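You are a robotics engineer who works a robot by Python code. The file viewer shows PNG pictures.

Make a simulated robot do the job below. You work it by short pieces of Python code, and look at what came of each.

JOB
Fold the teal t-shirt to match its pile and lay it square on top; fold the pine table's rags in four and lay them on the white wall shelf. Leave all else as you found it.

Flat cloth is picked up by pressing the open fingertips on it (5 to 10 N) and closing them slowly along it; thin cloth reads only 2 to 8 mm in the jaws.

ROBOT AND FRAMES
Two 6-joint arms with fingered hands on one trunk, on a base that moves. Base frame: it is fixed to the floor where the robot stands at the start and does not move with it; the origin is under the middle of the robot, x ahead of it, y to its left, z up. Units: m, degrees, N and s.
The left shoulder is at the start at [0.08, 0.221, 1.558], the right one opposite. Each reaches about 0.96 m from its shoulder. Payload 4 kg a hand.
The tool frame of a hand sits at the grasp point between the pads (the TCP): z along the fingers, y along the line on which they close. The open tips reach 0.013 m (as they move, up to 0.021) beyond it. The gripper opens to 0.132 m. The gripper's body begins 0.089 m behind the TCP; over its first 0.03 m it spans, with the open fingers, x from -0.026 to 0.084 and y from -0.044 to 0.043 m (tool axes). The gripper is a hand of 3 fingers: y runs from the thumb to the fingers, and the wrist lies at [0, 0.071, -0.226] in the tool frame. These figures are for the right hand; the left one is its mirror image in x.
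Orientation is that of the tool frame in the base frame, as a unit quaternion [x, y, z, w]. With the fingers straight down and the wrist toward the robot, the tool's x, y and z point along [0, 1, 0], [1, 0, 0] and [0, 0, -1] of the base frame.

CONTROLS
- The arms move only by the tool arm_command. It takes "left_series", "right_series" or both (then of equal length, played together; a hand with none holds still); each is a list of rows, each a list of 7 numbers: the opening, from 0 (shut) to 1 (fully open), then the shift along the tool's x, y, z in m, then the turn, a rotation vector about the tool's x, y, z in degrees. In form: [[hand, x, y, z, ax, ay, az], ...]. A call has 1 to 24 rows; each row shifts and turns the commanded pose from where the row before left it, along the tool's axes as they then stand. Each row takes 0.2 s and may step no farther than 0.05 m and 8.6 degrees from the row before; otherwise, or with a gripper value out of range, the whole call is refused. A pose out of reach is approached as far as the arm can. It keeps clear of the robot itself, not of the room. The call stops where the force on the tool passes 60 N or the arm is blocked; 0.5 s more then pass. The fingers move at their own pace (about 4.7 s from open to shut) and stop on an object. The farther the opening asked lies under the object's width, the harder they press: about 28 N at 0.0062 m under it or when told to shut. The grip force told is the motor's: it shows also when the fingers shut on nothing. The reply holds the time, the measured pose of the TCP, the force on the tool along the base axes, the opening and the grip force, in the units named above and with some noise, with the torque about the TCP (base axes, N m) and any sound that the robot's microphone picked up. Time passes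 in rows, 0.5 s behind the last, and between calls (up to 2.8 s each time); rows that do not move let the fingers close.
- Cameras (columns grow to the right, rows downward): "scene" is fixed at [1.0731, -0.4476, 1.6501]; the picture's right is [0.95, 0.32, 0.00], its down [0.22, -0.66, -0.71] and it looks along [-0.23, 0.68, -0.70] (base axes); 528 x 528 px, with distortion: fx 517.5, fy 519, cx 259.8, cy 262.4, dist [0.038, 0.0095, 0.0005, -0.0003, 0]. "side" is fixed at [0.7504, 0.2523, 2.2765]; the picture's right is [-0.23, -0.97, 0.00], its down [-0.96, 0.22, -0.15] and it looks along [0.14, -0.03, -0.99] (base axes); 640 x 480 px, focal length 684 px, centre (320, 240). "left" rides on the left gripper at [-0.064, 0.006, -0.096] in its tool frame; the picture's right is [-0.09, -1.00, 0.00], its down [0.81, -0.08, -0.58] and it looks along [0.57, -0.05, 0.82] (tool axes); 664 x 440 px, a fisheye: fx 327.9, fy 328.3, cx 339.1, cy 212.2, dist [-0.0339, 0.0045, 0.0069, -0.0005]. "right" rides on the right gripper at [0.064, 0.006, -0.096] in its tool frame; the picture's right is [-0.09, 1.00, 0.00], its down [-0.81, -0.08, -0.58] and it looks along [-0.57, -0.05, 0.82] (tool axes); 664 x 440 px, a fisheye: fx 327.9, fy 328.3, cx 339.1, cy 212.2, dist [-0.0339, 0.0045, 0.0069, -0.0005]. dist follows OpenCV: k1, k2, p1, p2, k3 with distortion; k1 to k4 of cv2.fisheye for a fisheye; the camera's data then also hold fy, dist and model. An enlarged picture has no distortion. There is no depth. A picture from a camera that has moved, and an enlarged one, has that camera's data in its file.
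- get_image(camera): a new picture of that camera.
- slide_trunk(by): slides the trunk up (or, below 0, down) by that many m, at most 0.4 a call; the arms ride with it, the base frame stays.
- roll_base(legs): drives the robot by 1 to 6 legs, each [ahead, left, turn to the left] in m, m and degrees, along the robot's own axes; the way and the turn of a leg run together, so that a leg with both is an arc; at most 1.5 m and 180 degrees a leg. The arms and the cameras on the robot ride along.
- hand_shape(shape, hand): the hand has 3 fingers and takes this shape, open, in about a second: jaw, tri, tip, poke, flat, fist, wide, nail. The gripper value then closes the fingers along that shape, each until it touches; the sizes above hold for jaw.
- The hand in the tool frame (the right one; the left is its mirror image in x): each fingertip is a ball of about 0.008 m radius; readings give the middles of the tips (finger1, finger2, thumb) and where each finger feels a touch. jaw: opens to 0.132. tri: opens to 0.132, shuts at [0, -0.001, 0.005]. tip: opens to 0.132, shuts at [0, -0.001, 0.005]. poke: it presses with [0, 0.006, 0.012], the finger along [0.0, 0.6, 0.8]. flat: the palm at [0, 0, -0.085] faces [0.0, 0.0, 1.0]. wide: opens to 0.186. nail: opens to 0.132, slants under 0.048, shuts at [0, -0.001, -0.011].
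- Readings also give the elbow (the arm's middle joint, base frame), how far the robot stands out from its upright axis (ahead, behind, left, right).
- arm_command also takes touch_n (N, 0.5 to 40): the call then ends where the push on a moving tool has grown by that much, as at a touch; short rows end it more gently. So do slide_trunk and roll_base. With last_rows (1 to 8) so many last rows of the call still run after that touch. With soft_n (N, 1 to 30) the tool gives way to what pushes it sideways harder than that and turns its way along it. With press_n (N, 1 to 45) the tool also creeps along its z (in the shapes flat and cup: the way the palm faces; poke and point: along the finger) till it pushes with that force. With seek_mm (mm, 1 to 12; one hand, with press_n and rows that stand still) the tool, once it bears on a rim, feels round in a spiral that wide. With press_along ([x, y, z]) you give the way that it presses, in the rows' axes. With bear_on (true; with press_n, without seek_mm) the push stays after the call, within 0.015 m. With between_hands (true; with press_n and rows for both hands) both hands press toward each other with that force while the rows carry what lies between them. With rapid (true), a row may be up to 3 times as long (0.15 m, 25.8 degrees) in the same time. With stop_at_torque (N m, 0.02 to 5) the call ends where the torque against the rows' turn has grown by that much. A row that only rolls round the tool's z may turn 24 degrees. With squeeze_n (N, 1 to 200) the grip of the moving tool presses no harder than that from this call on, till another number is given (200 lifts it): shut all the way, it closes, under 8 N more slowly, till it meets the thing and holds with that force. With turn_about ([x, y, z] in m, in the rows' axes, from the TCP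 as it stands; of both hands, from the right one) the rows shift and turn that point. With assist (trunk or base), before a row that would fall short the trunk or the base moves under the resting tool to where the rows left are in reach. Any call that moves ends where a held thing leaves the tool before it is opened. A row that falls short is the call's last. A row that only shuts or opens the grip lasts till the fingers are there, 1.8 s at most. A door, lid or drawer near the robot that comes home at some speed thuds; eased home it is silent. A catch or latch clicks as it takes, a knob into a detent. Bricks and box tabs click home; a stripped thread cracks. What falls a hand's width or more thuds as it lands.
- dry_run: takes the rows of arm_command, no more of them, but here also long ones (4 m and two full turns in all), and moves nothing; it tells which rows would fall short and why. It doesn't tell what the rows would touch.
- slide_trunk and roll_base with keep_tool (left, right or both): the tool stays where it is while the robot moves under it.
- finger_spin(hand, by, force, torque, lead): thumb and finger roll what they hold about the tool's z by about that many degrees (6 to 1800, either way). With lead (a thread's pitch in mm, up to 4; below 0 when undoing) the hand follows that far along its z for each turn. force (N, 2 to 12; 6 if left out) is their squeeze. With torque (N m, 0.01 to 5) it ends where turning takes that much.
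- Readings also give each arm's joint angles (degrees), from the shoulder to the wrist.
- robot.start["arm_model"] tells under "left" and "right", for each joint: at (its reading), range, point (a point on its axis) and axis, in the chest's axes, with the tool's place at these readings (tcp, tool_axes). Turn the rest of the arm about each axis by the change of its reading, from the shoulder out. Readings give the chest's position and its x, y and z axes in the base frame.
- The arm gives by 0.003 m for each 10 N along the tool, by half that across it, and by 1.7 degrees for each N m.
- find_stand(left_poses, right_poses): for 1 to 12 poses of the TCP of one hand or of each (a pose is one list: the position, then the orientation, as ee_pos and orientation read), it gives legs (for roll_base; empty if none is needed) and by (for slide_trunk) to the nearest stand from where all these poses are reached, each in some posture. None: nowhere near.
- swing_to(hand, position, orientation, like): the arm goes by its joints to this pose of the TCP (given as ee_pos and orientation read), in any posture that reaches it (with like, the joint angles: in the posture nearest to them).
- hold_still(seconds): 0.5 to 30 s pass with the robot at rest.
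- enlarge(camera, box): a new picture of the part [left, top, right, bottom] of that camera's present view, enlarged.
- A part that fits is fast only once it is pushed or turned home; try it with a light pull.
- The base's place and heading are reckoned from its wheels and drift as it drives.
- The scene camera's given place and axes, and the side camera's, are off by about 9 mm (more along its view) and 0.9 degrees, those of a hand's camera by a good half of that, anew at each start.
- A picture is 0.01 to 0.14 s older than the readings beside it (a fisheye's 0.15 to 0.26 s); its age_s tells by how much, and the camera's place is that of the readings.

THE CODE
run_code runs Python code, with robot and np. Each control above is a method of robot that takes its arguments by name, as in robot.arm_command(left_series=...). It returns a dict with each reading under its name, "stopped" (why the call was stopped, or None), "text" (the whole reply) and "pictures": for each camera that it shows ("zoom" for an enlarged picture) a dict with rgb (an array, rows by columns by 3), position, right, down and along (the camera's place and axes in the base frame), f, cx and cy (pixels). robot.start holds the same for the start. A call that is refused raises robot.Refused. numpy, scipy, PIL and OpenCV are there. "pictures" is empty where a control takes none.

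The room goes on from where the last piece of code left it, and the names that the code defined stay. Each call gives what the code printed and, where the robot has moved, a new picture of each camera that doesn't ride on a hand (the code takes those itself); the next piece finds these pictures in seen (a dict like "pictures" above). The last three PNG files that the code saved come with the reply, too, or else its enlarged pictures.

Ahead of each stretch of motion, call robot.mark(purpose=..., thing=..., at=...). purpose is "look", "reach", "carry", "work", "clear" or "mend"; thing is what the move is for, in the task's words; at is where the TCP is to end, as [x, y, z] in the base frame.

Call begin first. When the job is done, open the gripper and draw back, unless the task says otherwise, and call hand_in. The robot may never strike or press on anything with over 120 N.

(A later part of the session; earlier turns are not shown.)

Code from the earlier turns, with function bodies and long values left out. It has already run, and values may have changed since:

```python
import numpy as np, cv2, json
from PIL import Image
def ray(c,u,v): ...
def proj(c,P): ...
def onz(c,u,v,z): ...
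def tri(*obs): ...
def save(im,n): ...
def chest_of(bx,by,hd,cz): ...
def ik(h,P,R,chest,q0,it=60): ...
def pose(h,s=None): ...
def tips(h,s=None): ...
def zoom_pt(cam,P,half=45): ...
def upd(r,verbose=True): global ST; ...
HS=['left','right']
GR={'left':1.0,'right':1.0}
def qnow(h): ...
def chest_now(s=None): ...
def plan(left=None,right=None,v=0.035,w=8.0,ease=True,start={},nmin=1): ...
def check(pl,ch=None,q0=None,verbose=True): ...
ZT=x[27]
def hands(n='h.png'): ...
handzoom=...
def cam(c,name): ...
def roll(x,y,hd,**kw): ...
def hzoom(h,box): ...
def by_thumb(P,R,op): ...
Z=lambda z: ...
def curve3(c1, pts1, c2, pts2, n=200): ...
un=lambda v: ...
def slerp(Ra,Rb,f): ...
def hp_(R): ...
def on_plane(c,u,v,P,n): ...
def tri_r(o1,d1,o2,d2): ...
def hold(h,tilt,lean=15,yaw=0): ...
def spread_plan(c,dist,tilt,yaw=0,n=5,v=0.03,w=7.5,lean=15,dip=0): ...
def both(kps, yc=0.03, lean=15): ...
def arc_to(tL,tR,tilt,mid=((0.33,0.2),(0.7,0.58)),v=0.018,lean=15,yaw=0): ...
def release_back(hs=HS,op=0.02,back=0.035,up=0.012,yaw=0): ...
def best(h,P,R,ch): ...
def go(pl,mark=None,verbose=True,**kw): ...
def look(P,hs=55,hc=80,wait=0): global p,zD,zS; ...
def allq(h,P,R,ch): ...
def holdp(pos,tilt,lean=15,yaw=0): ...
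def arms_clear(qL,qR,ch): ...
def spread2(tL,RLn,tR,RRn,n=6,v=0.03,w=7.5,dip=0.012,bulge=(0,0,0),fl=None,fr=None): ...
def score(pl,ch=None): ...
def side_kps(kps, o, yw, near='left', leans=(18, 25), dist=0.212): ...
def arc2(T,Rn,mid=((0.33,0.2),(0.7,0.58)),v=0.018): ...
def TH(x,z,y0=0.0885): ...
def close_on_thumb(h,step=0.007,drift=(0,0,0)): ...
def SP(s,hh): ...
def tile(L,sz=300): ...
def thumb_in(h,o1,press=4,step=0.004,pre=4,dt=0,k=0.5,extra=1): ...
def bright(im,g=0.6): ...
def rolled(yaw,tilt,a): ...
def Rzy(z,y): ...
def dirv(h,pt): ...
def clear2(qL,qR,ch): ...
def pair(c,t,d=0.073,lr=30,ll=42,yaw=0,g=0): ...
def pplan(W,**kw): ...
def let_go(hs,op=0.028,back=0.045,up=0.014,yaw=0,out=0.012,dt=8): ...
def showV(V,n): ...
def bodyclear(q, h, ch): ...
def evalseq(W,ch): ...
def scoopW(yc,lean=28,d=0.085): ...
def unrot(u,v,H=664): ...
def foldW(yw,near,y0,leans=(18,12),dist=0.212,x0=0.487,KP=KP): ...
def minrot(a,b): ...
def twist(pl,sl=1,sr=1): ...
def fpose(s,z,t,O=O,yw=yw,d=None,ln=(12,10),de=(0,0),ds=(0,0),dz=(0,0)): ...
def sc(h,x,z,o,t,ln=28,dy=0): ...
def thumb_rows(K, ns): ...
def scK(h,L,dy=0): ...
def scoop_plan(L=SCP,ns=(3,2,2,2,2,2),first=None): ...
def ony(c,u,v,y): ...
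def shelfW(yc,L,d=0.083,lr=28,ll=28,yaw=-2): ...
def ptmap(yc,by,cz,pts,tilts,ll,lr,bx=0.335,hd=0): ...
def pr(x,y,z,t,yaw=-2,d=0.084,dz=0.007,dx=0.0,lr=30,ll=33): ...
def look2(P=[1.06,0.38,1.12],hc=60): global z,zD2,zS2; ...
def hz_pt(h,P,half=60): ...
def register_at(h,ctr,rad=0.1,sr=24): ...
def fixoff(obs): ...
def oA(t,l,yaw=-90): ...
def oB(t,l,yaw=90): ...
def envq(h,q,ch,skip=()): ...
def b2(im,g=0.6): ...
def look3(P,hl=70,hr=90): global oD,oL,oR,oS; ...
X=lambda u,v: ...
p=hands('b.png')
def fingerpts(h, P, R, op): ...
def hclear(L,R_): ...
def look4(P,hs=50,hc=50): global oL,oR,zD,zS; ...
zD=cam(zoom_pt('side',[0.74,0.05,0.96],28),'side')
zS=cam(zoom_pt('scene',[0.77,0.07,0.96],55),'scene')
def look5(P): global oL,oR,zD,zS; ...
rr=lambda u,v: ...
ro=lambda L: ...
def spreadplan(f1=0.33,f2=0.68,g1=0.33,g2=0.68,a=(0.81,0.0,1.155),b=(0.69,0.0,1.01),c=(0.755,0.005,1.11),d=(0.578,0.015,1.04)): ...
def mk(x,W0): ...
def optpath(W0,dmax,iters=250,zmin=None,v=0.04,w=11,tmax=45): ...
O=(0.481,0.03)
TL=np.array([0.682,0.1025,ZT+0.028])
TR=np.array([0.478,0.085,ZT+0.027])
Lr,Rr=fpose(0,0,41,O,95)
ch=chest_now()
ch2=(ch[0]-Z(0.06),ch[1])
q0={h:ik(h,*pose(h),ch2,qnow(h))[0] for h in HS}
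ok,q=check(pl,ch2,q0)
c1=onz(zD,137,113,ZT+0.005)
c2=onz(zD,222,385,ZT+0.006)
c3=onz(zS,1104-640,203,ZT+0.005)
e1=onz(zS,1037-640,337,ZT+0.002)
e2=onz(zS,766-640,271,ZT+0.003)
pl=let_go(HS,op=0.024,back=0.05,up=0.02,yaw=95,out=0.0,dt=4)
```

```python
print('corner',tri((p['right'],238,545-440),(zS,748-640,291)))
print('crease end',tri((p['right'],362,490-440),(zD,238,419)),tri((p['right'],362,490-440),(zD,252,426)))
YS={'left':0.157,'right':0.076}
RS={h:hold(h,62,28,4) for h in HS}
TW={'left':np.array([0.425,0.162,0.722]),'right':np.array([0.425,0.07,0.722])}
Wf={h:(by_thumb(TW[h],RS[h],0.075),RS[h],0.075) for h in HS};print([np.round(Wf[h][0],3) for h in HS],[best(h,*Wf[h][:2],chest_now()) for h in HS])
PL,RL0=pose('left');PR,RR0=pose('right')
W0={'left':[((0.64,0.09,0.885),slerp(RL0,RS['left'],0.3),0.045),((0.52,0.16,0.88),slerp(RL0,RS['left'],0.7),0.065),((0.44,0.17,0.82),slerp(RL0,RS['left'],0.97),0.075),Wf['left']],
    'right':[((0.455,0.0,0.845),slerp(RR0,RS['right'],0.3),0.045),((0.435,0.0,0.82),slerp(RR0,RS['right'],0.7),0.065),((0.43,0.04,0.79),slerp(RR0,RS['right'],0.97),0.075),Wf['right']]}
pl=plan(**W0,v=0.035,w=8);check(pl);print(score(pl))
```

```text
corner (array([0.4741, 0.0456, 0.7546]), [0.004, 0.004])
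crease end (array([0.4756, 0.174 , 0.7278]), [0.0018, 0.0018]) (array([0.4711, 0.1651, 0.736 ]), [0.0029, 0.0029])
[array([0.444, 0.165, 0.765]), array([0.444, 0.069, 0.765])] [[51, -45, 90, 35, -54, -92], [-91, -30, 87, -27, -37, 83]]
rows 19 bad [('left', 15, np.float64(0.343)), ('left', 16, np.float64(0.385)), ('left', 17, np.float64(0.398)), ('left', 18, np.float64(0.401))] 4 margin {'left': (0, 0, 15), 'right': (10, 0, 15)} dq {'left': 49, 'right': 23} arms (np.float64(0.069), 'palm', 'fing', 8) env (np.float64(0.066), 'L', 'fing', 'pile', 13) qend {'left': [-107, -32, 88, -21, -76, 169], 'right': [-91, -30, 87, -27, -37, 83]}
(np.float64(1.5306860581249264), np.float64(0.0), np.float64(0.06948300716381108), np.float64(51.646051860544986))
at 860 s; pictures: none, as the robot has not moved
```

```python
bx,by=0.16,0.09
ch2=chest_of(bx-0.005,by,0,chest_now()[0][2]);d=np.array([bx-0.2324,by-0.0624,0])
st={h:(pose(h)[0]+d,pose(h)[1]) for h in HS};print(st['left'][0],st['right'][0])
def W0f(PL,RL0,RR0):
    return {'left':[((0.575,0.11,0.875),slerp(RL0,RS['left'],0.35),0.045),((0.48,0.16,0.868),slerp(RL0,RS['left'],0.75),0.065),((0.432,0.168,0.82),slerp(RL0,RS['left'],0.98),0.075),Wf['left']],
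    'right':[((0.405,0.035,0.835),slerp(RR0,RS['right'],0.35),0.045),((0.41,0.03,0.815),slerp(RR0,RS['right'],0.75),0.065),((0.42,0.055,0.785),slerp(RR0,RS['right'],0.98),0.075),Wf['right']]}
pl=plan(**W0f(PL,RL0,RR0),start=st,v=0.035,w=8);check(pl,ch2)
for a,b in zip(pl['left'],pl['right']): print(np.round(a[0]+a[1]@np.array([0,-(a[2]*0.066+0.009),0.004]),3),np.round(b[0]+b[1]@np.array([0,-(b[2]*0.066+0.009),0.004]),3))
```

```text
[0.6151 0.0722 0.8365] [0.4109 0.0532 0.835 ]
rows 19 bad [] 0 margin {'left': (24, 4, 4), 'right': (26, 1, 7)} dq {'left': 15, 'right': 15} arms (np.float64(0.038), 'cam', 'cam', 18) env (np.float64(0.072), 'L', 'fing', 'pile', 11) qend {'left': [-41, -34, 88, 6, -27, 19], 'right': [-50, -30, 87, 5, -29, 20]}
[0.614 0.055 0.816] [0.412 0.032 0.81 ]
[0.61  0.06  0.824] [0.41  0.029 0.809]
[0.602 0.066 0.834] [0.407 0.026 0.809]
[0.593 0.074 0.841] [0.404 0.024 0.808]
[0.582 0.081 0.847] [0.402 0.022 0.808]
[0.572 0.089 0.849] [0.401 0.021 0.807]
[0.556 0.092 0.842] [0.398 0.015 0.798]
[0.541 0.102 0.841] [0.397 0.016 0.796]
[0.523 0.114 0.84 ] [0.396 0.017 0.793]
[0.504 0.125 0.838] [0.396 0.018 0.789]
[0.487 0.136 0.836] [0.396 0.019 0.784]
[0.471 0.144 0.834] [0.396 0.021 0.78 ]
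[0.455 0.149 0.827] [0.394 0.022 0.77 ]
[0.437 0.154 0.816] [0.395 0.029 0.762]
[0.422 0.159 0.801] [0.397 0.04  0.753]
[0.414 0.163 0.784] [0.4   0.051 0.745]
[0.414 0.164 0.758] [0.408 0.062 0.734]
[0.42  0.163 0.733] [0.42  0.068 0.725]
[0.425 0.162 0.722] [0.425 0.07  0.722]
at 860 s; pictures: none, as the robot has not moved
```

```python
robot.mark(purpose='reach',thing='orange rag',at=[0.411,0.053,0.835])
roll(bx,by,0)
PL,RL0=pose('left');PR,RR0=pose('right')
pl=plan(**W0f(PL,RL0,RR0),v=0.035,w=8)
r=go(pl,('reach','orange rag','right'))
def tipmarks(P,hs=60,hc=60):
    global zS,zD
    zS=cam(zoom_pt('scene',P,hc),'scene');zD=cam(zoom_pt('side',P,hs),'side');a=zD['rgb'].copy();b=zS['rgb'].copy()
    for h in HS:
        for t in tips(h):
            for im,c in ((a,zD),(b,zS)):
                u,v=proj(c,t)[0];d=np.linalg.norm(t-c['position']);cv2.circle(im,(int(u),int(v)),int(0.008*c['f']/d),(255,0,0),1)
        print(h,[proj(zD,t)[0].round().tolist() for t in tips(h)],[(proj(zS,t)[0]+[640,0]).round().tolist() for t in tips(h)])
    save(np.hstack([np.pad(a,((0,48),(0,0),(0,0))),b]),'a.png')
tipmarks([0.48,0.115,0.77]);p=hands('b.png');z=handzoom('h.png')
```

```text
t 862.3 stopped None
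  left [0.6179 0.0717 0.8355] F [1.3, 0.0, -2.1] open 0.0247 ff 0.1 q [-38.8, 31.3, 0.0, 41.4, 2.0, -81.4, 140.0]
  right [0.4137 0.0531 0.8348] F [0.9, 2.2, -0.8] open 0.0239 ff 0.1 q [-30.4, -33.2, 0.0, 111.6, -0.4, -68.3, -56.5]
[0.1623, 0.0848, -0.3] []
rows 19 bad [] 0 margin {'left': (24, 4, 3), 'right': (25, 1, 9)} dq {'left': 15, 'right': 15} arms (np.float64(0.038), 'cam', 'cam', 18) env (np.float64(0.072), 'L', 'fing', 'pile', 11) qend {'left': [-42, -35, 89, 5, -26, 20], 'right': [-52, -30, 87, 3, -29, 23]}
t 867.6 stopped None
  left [0.4417 0.1661 0.7655] F [0.8, 3.0, -0.5] open 0.0741 ff 0.1 q [-43.3, -35.0, 0.0, 88.8, 3.3, -26.0, 22.4]
  right [0.4426 0.0708 0.7654] F [1.3, 2.0, -2.4] open 0.0745 ff 0.1 q [-52.5, -30.3, 0.0, 87.2, 1.9, -29.3, 24.6]
  >> ["left joints allow a turn about the tool's z of: [210.0, 0.0]", "right joints allow a turn about the tool's z of: [130.0, -210.0]"]
left [[252.0, 433.0], [205.0, 425.0], [236.0, 482.0]] [[905.0, 119.0], [945.0, 100.0], [884.0, 193.0]]
right [[380.0, 403.0], [414.0, 371.0], [399.0, 443.0]] [[826.0, 219.0], [822.0, 266.0], [785.0, 325.0]]
at 868 s; pictures: scene, side, a.png, b.png, h.png
```

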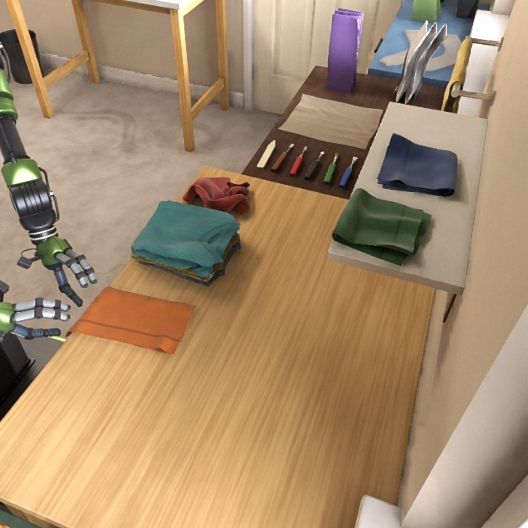

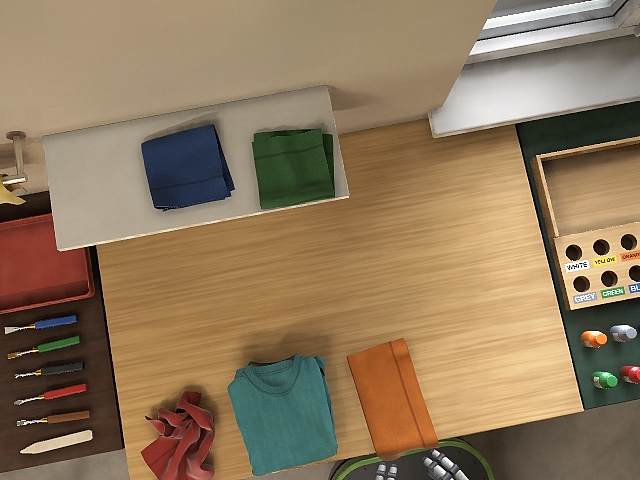

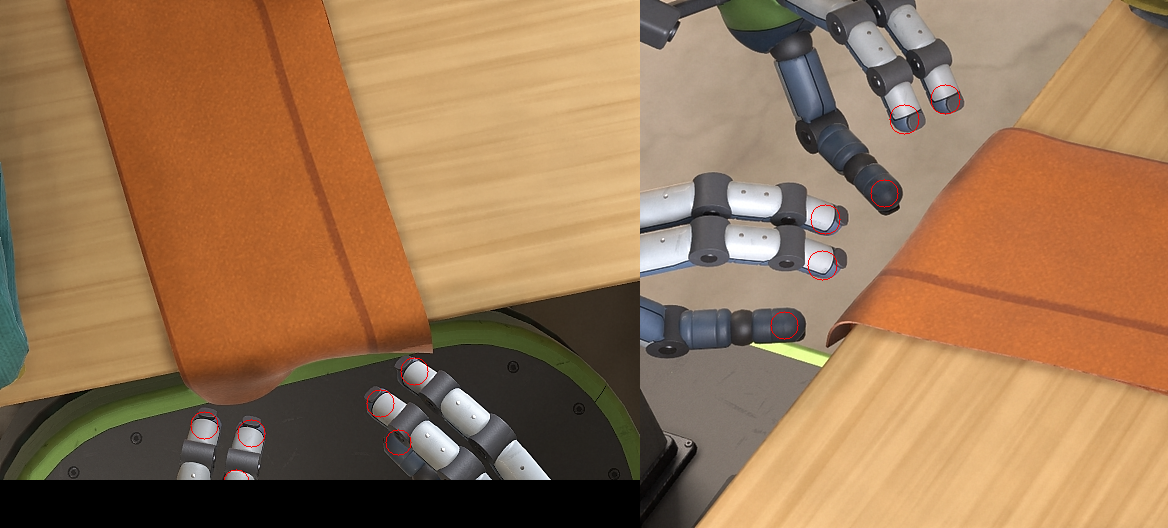

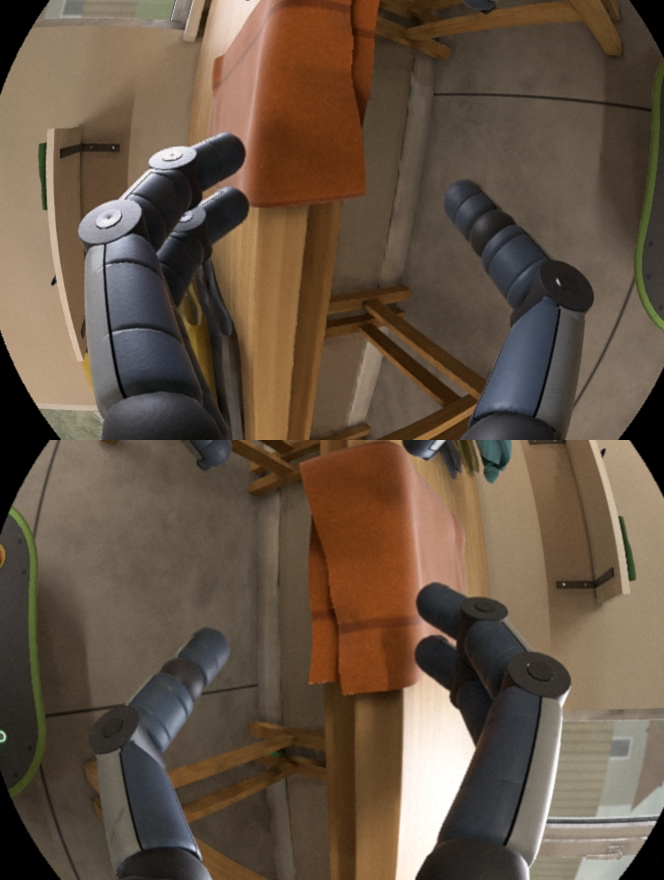

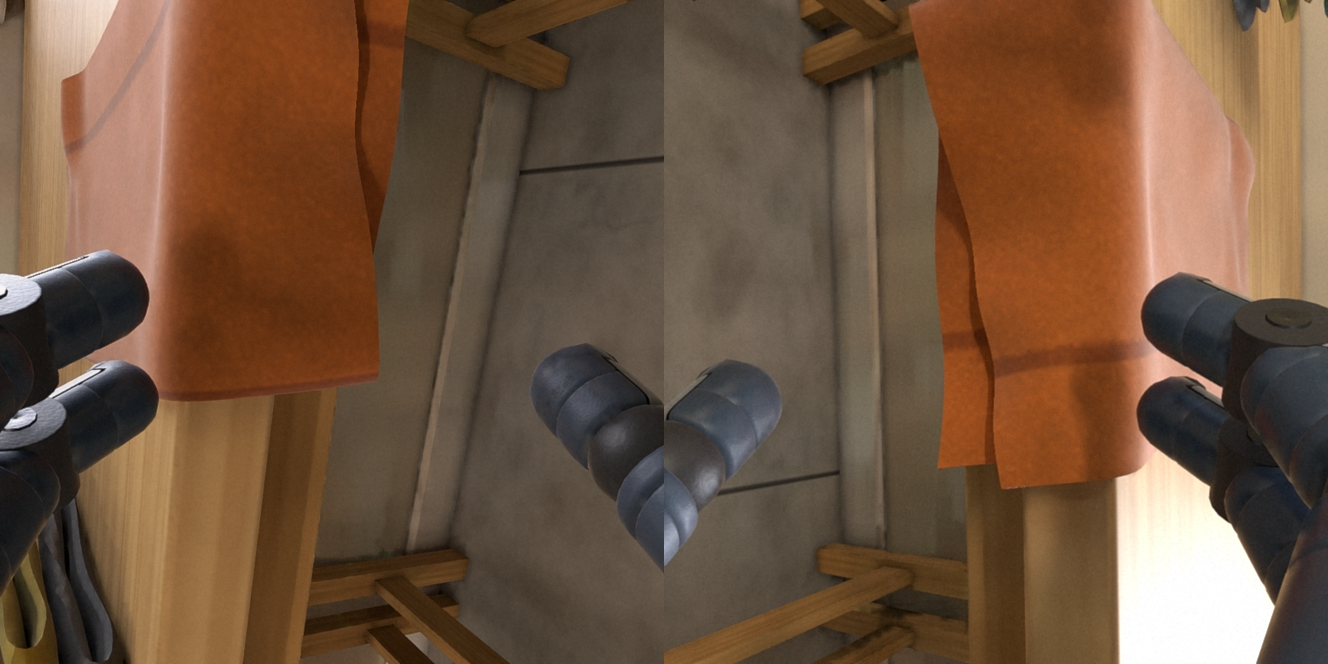

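```python
L_=z['left'];R_=z['right']
print('crease end',tri((L_,379,378),(R_,245,6)),tri((p['left'],365,196),(p['right'],300,465-440)))
print('lower stripe',tri((L_,404,47),(R_,945-664,339)))
print('top stripe',tri((L_,357,28),(R_,995-664,366)))
print('top corner',tri((R_,1001-664,488),(zS,828-640,345),(zD,432,352)))
print('lower corner',[np.round(ony(R_,939-664,467,y),4) for y in (0.05,0.053,0.056)])
print('slab edge',[np.round(ony(R_,1117-664,v,y),4) for v,y in ((520,0.04),)], [np.round(ray(R_,1117-664,560)[0]+ray(R_,1117-664,560)[1]*(0.782-ray(R_,1117-664,560)[0][2])/ray(R_,1117-664,560)[1][2],4)], onz(L_,172,520,ZT))
print('edge by side',onz(zD,100,384,ZT),onz(zD,540,298,ZT))
eD=[(178,378),(200,398),(235,405),(265,396),(300,366),(340,357),(375,354),(432,352)]
curve3(R_,[(u-664,v) for u,v in [(920,50),(938,135),(958,195),(972,260),(990,345)]],zD,eD);
```

```text
crease end (array([0.4766, 0.1691, 0.7344]), [0.0005, 0.0005]) (array([0.4796, 0.1698, 0.7327]), [0.0006, 0.0006])
lower stripe (array([0.4897, 0.0833, 0.7319]), [0.0, 0.0])
top stripe (array([0.5079, 0.0749, 0.7371]), [0.0007, 0.0007])
top corner (array([0.4737, 0.0467, 0.7586]), [0.0023, 0.0021, 0.0009])
lower corner [array([0.4669, 0.05  , 0.7442]), array([0.4518, 0.053 , 0.755 ]), array([0.4367, 0.056 , 0.7658])]
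slab edge [array([0.4704, 0.04  , 0.7893])] [array([0.4908, 0.024 , 0.782 ])] [0.4968 0.2129 0.7819]
edge by side [0.5    0.2247 0.7819] [ 0.4916 -0.0119  0.7819]
(256, 50) [243. 403.] [0.467  0.1513 0.7437] 0.0001
(274, 135) [275. 388.] [0.4712 0.1326 0.745 ] 0.0001
(294, 195) [296. 370.] [0.478  0.1194 0.7458] 0.0001
(308, 260) [326. 360.] [0.4796 0.1027 0.7483] 0.0001
(326, 345) [368. 355.] [0.4784 0.0803 0.7536] 0.0
at 868 s; pictures: none, as the robot has not moved
```

```python
ys2=4;YS={'left':0.152,'right':0.074}
K={'left':[(0.468,0.718,0.086,65),(0.497,0.719,0.088,67),(0.498,0.731,0.082,68),(0.484,0.740,0.074,67),(0.472,0.759,0.064,64),(0.4695,0.779,0.054,61),(0.471,0.792,0.048,59),(0.479,0.794,0.044,57)],
   'right':[(0.468,0.716,0.086,65),(0.501,0.716,0.090,67),(0.502,0.728,0.084,68),(0.484,0.733,0.076,67),(0.467,0.749,0.066,64),(0.461,0.773,0.055,61),(0.464,0.791,0.048,59),(0.481,0.794,0.044,57)]}
pl={h:thumb_rows([(tips(h)[2],pose(h)[1],GR[h]*0.132)]+scK(h,K[h]),(3,2,2,2,2,2,2,2)) for h in HS}
for h in HS: print(min((a[0]+a[1]@np.array([sx*0.012,a[2]*0.066+0.008,0.005]))[2] for a in pl[h] for sx in (1,-1)))
r=go(pl,('reach','orange rag','right'))
look([0.49,0.115,0.79],hs=70,hc=60);z=handzoom('h.png')
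for h in HS: print(h,np.round(tips(h),4))
```

```text
0.8029695337252429
0.8020326930321254
rows 17 bad [] 0 margin {'left': (32, 1, 12), 'right': (35, 1, 13)} dq {'left': 9, 'right': 9} arms (np.float64(0.024), 'cam', 'cam', 2) env (np.float64(0.033), 'R', 'palm', 'table', 4) qend {'left': [-26, -33, 102, 16, -48, 0], 'right': [-33, -29, 100, 16, -50, 0]}
t 871.5 stopped None
  left [0.4935 0.155  0.8217] F [0.9, 3.2, -0.4] open 0.0433 ff 0.1 q [-26.6, -33.4, 0.0, 102.3, 15.2, -47.8, 1.1]
  right [0.4956 0.0721 0.822 ] F [0.8, 1.9, -1.5] open 0.0445 ff 0.1 q [-34.0, -29.3, 0.0, 100.2, 15.4, -49.8, 0.9]
  >> ["left joints allow a turn about the tool's z of: [190.0, -140.0]", "right joints allow a turn about the tool's z of: [140.0, -190.0]"]
left [[0.5102 0.1424 0.8467]
 [0.5189 0.1648 0.8413]
 [0.4796 0.1521 0.794 ]]
right [[0.5101 0.0863 0.8476]
 [0.5203 0.066  0.8415]
 [0.4816 0.0734 0.7937]]
at 871 s; pictures: scene, side, a.png, b.png, h.png
```

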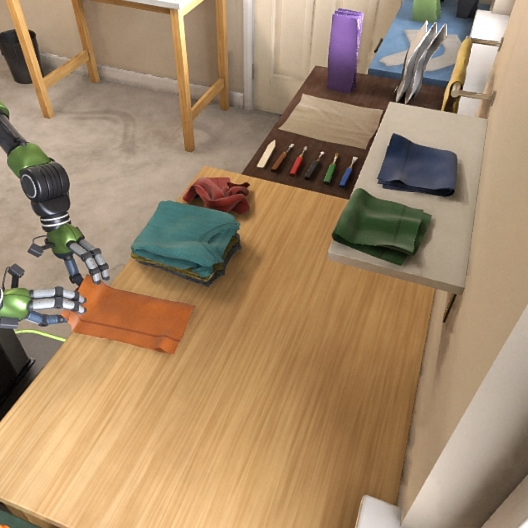

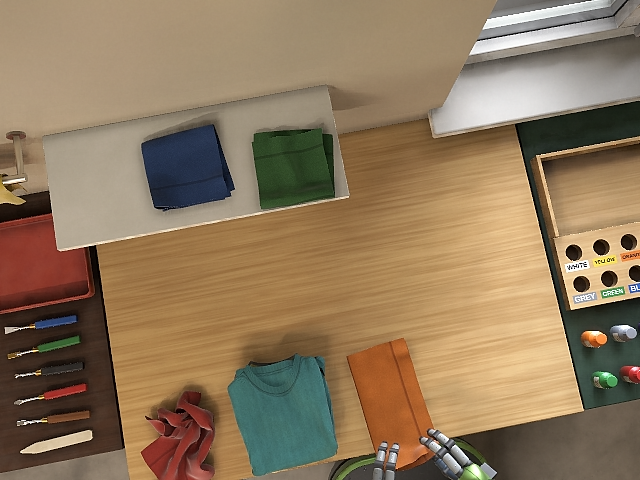

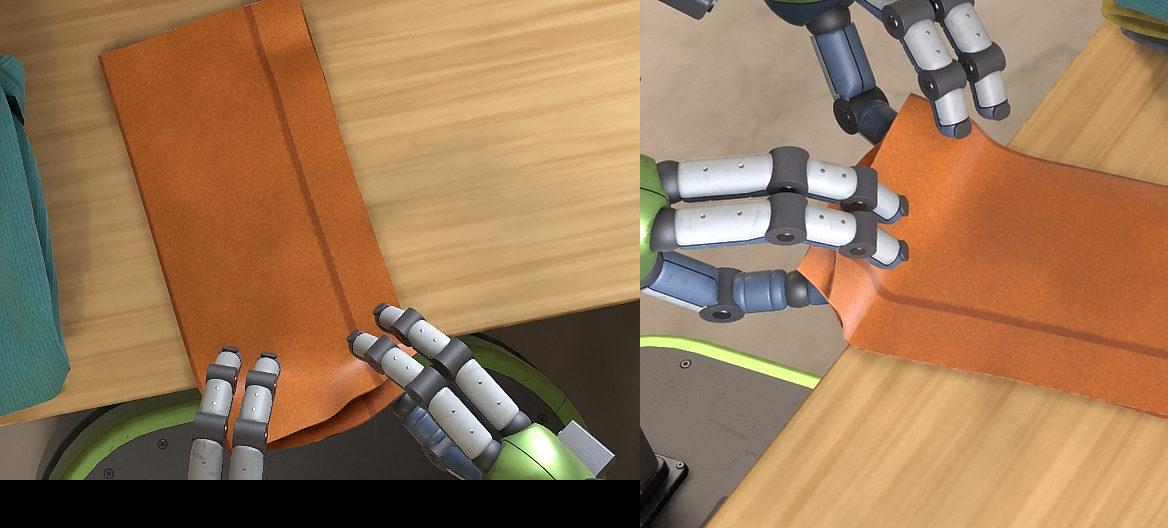

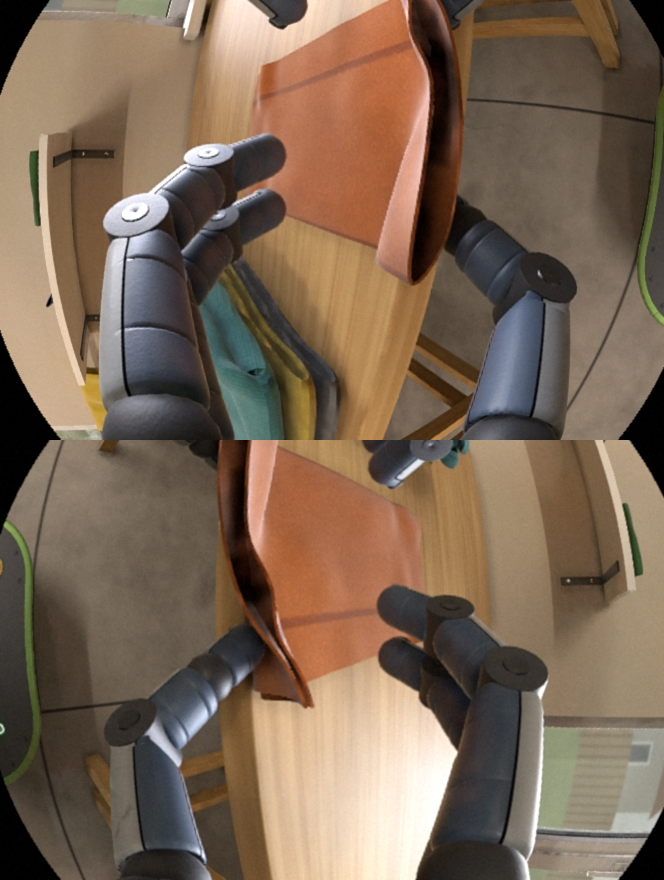

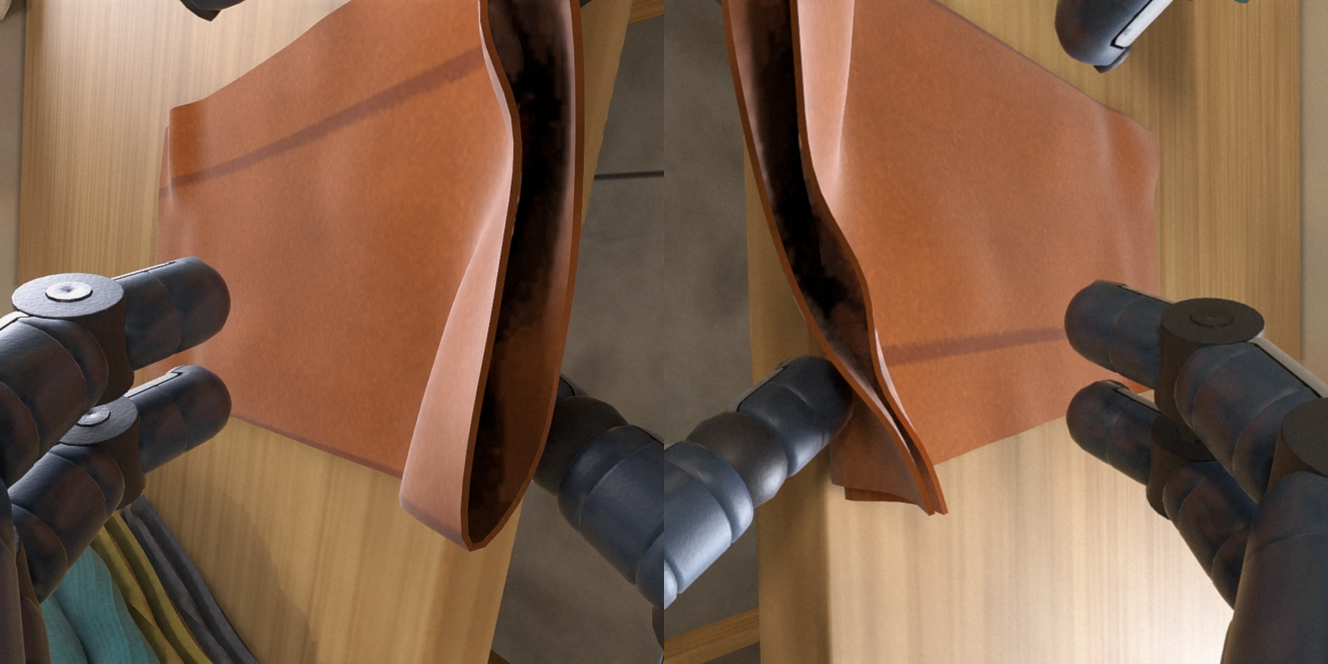

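```python
print('R corner',tri((z['right'],940-664,514),(zS,797-640,270)),'L corner',tri((z['left'],472,549),(zS,911-640,93)))
pl={**close_on_thumb('left',step=0.0074,drift=(0.0,0,0)),**close_on_thumb('right',step=0.0074,drift=(0.003,0,0))}
r=go(pl,('reach','orange rag','right'))
look([0.49,0.115,0.79],hs=70,hc=60);z=handzoom('h.png')
```

```text
R corner (array([0.4812, 0.0519, 0.8306]), [0.0007, 0.0007]) L corner (array([0.4618, 0.1754, 0.8191]), [0.0003, 0.0003])
rows 8 bad [] 0 margin {'left': (33, 1, 0), 'right': (37, 1, 0)} dq {'left': 1, 'right': 1} arms (np.float64(0.025), 'cam', 'cam', 0) env (np.float64(0.06), 'L', 'fing', 'pile', 0) qend {'left': [-29, -33, 98, 15, -44, 3], 'right': [-35, -29, 96, 16, -46, 1]}
t 873.9 stopped None
  left [0.4811 0.154  0.8032] F [0.9, 2.9, -0.1] open 0.0 ff 19.3 q [-29.8, -33.4, 0.0, 98.7, 14.6, -43.6, 3.7]
  right [0.4861 0.0723 0.8031] F [1.6, 2.6, -1.5] open 0.0 ff 21.4 q [-36.0, -29.0, 0.0, 96.6, 15.2, -46.0, 2.3]
  >> ["left joints allow a turn about the tool's z of: [200.0, -140.0]", "right joints allow a turn about the tool's z of: [140.0, -190.0]"]
at 877 s; pictures: scene, side, a.png, b.png, h.png
```

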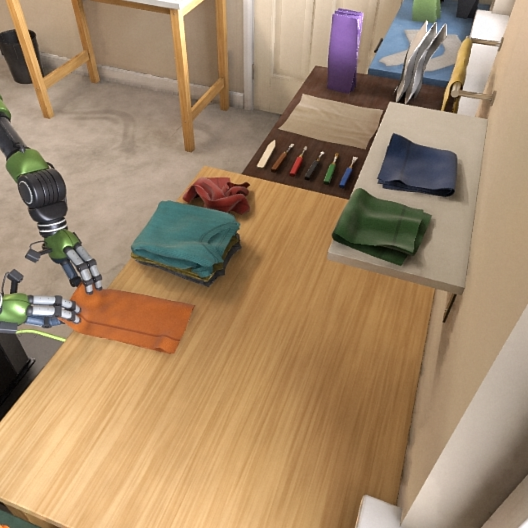

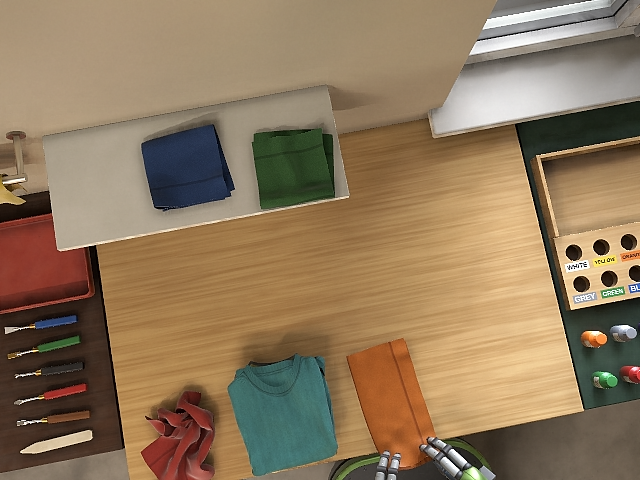

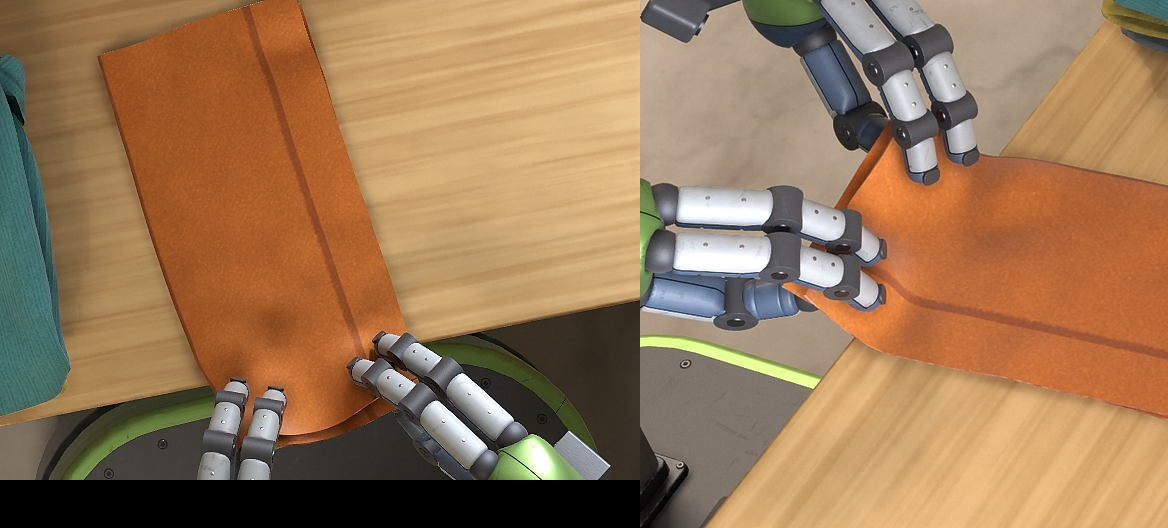

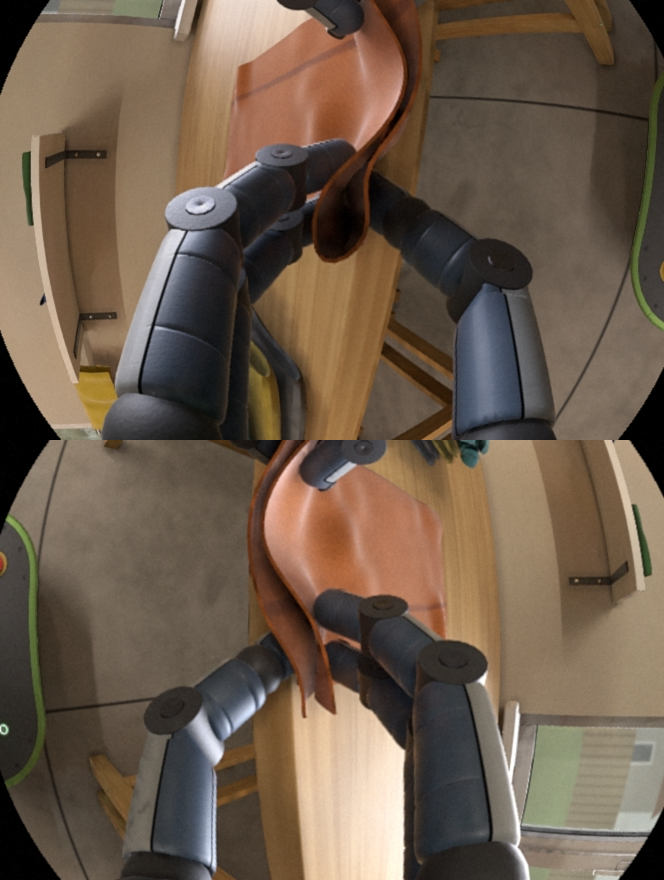

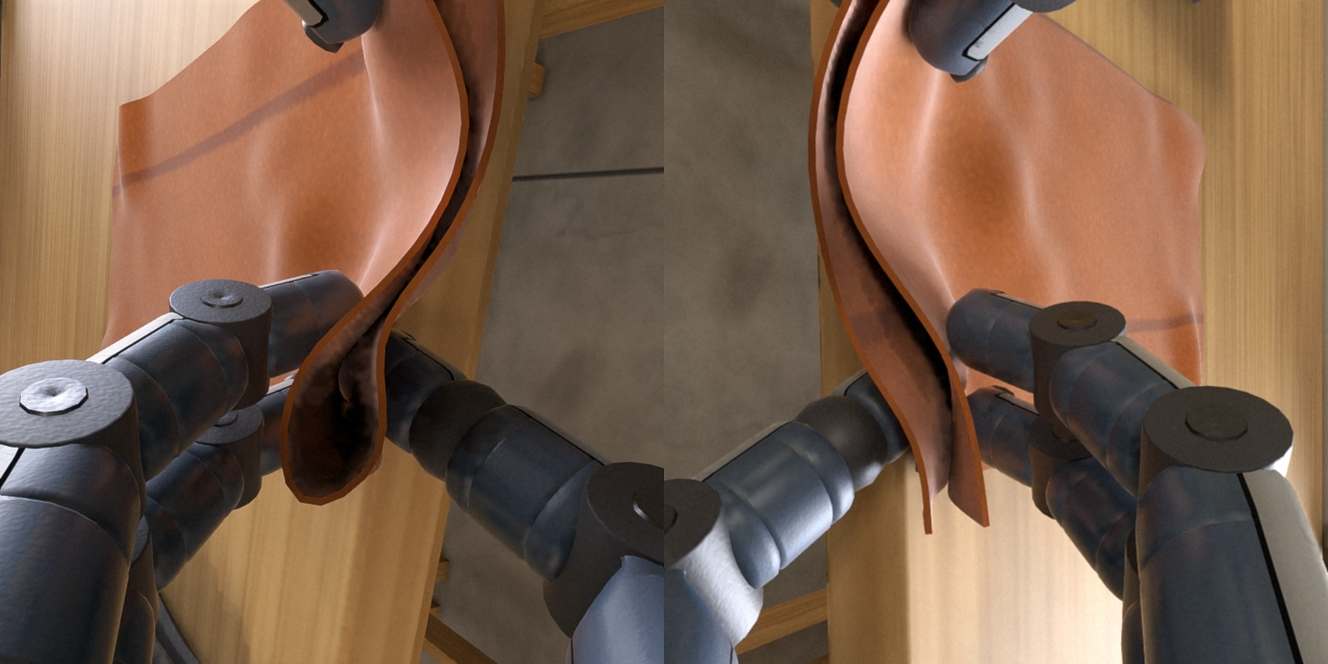

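```python
print([np.round(onz(L_,u,v,zz),3) for u,v,zz in ((462,550,0.04),(467,580,0.0),(330,570,0.04),(457,600,0.04))])
L1=[(0.90,1.26,80),(0.95,1.30,83),(1.01,1.315,80),(1.065,1.31,75),(1.11,1.265,66),(1.138,1.23,59),(1.16,1.19,53),(1.11,1.165,49),(1.075,1.125,46),(1.01,1.145,52)]
for bx_,by_,hd in ((0.335,0.36,0),(0.335,0.36,10),(0.335,0.36,18),(0.335,0.33,18),(0.36,0.36,12),(0.335,0.40,8)):
    print(bx_,by_,hd,[evalseq(shelfW(0.565,L1,lr=lr,ll=ll),chest_of(bx_,by_,hd,1.577)) for ll,lr in ((28,28),(28,36),(22,36))])
```

```text
[array([1.12 , 0.578, 0.04 ]), array([1.134, 0.65 , 0.   ]), array([1.557, 0.822, 0.04 ]), array([1.112, 0.674, 0.04 ])]
0.335 0.36 0 [(8, 0.025, -0.0, 71), (8, 0.043, 0.004, 68), (9, 0.03, 0.004, 68)]
0.335 0.36 10 [(11, 0.026, 0.013, 82), (11, 0.043, 0.015, 81), (12, 0.03, 0.015, 81)]
0.335 0.36 18 [None, None, None]
0.335 0.33 18 [None, None, None]
0.36 0.36 12 [(10, 0.026, 0.009, 85), (10, 0.043, 0.01, 82), (11, 0.03, 0.01, 82)]
0.335 0.4 8 [(12, 0.026, 0.009, 83), (12, 0.043, 0.014, 82), (12, 0.03, 0.014, 82)]
at 877 s; pictures: none, as the robot has not moved
```

```python
print('right rear foot',[np.round(onz(R_,u-664,v,0),3) for u,v in ((803,52),(806,82),(802,12))],[np.round(onz(L_,u,v,0),3) for u,v in ((570,58),(562,88))])
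print('left rear foot',[np.round(onz(L_,u,v,0),3) for u,v in ((460,549),(467,562),(466,582),(458,597),(458,612))],[np.round(onz(R_,u-664,v,0),3) for u,v in ((820,548),(820,575),(822,620))])
def big(c,box):
    return np.array(Image.fromarray(b2(c['rgb'][box[1]:box[3],box[0]:box[2]])).resize((660,660),Image.BICUBIC))
from PIL import Image
save(np.hstack([big(L_,[300,444,520,664]),big(R_,[100,0,320,220])]),'c.png')
```

```text
right rear foot [array([1.148, 0.64 , 0.   ]), array([1.151, 0.59 , 0.   ]), array([1.15 , 0.709, 0.   ])] [array([ 1.103, -0.275,  0.   ]), array([ 1.108, -0.231,  0.   ])]
left rear foot [array([1.165, 0.6  , 0.   ]), array([1.141, 0.616, 0.   ]), array([1.135, 0.655, 0.   ]), array([ 1.149,  0.694, -0.   ]), array([1.143, 0.722, 0.   ])] [array([ 1.123, -0.245,  0.   ]), array([ 1.119, -0.294,  0.   ]), array([ 1.118, -0.378,  0.   ])]
at 877 s; pictures: c.png
```

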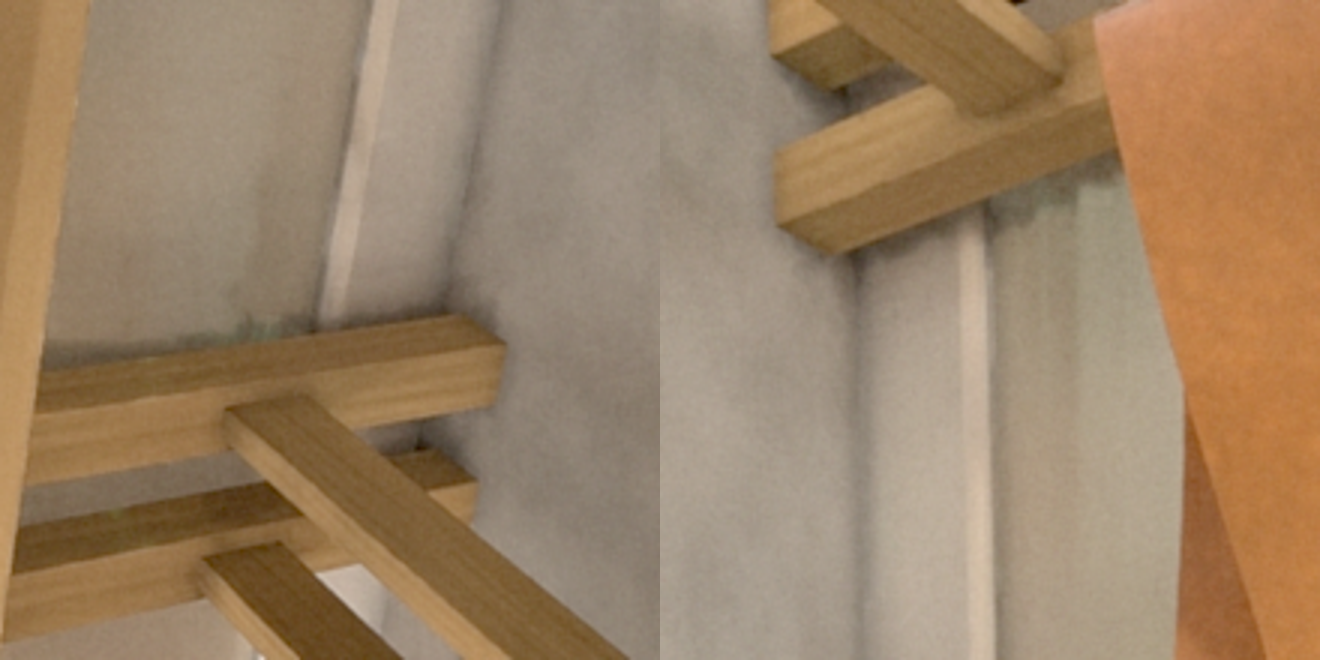

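```python
W=[pair((0.495,0.114,0.85),57,0.082,28,28,3),pair((0.535,0.118,0.94),58,0.082,29,29,1),pair((0.60,0.128,1.02),62,0.082,30,30,-2),pair((0.675,0.14,1.075),70,0.082,31,30,-6)]
pl=pplan(W,v=0.04)
r=go(pl,('carry','orange rag','right'))
if r and not r['stopped']:
    robot.mark(purpose='carry',thing='orange rag',at=[0.675,0.1,1.17])
    r=upd(robot.slide_trunk(by=0.095));print(chest_now()[0])
    look([0.69,0.14,1.06],hs=70,hc=130)
```

```text
rows 11 bad [] 0 margin {'left': (19, 2, 7), 'right': (21, 2, 7)} dq {'left': 7, 'right': 6} arms (np.float64(0.024), 'cam', 'cam', 0) env (np.float64(0.062), 'L', 'fing', 'pile', 0) qend {'left': [0, -11, 124, 25, -90, -26], 'right': [-27, -11, 124, 7, -80, 7]}
t 883.7 stopped None
  left [0.6798 0.1816 1.0754] F [0.0, 3.2, -1.5] open 0.0 ff 27.9 q [0.3, -11.7, 0.0, 125.1, 25.2, -89.8, -26.4]
  right [0.6721 0.1002 1.0746] F [1.6, 2.0, -2.7] open 0.0 ff 28.1 q [-27.2, -11.2, 0.0, 124.5, 6.4, -79.9, 7.6]
  >> ["left joints allow a turn about the tool's z of: [120.0, -210.0]", "right joints allow a turn about the tool's z of: [160.0, -180.0]"]
t 885.5 stopped None
  left [0.6796 0.1816 1.1695] F [1.1, 3.3, -1.7] open 0.0 ff 28.3 q [0.3, -11.7, 0.0, 125.0, 25.2, -89.7, -26.4]
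  right [0.6722 0.0996 1.1684] F [1.0, 2.5, -2.6] open 0.0 ff 28.6 q [-27.1, -11.2, 0.0, 124.3, 6.5, -79.7, 7.4]
[0.1623 0.0893 1.5776]
at 887 s; pictures: scene, side, a.png, b.png
```

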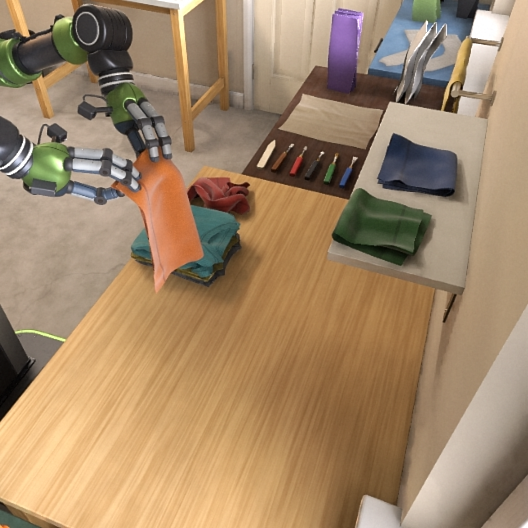

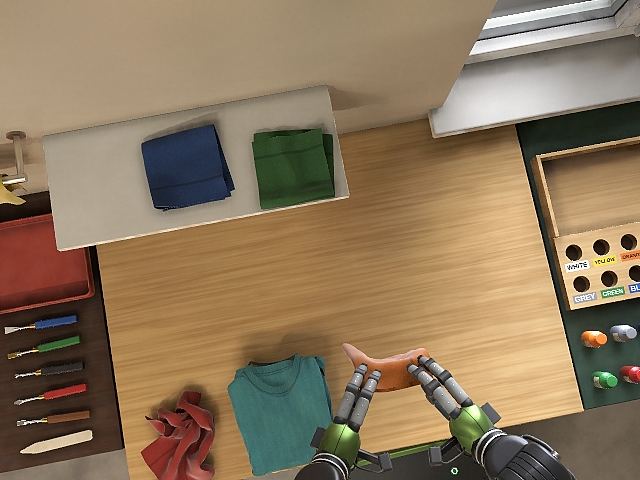

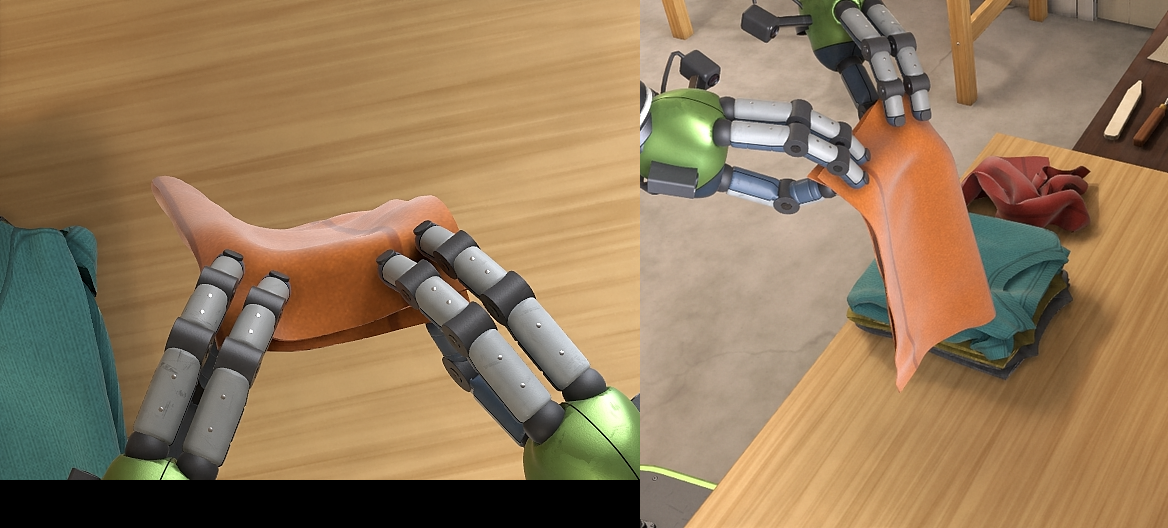

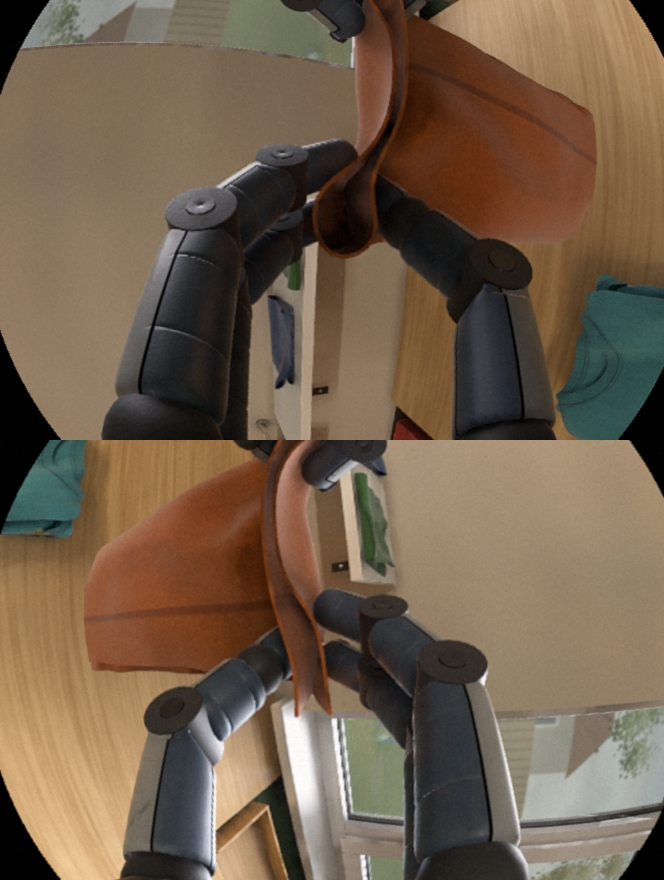

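```python
print('BL',tri((zD,152,180),(zS,996-640,319)))
print('BR',tri((p['right'],92,668-440),(zS,900-640,391)),tri((p['left'],591,112),(zS,900-640,391)))
print('mid (stripe)',tri((p['right'],86,620-440),(p['left'],596,163)))
z={'left':hzoom('left',[280,0,580,300]),'right':hzoom('right',[100,0,400,300])}
save(np.hstack([bright(z[h]['rgb']) for h in HS]),'h.png');print(pose('left')[0],pose('right')[0])
```

```text
BL (array([0.7376, 0.2073, 0.9342]), [0.0011, 0.0011])
BR (array([0.6893, 0.0891, 0.9345]), [0.0033, 0.0033]) (array([0.6887, 0.089 , 0.935 ]), [0.0037, 0.0037])
mid (stripe) (array([0.6927, 0.1301, 0.9216]), [0.0018, 0.0018])
[0.6796 0.1816 1.1695] [0.6722 0.0996 1.1684]
at 887 s; pictures: h.png
```

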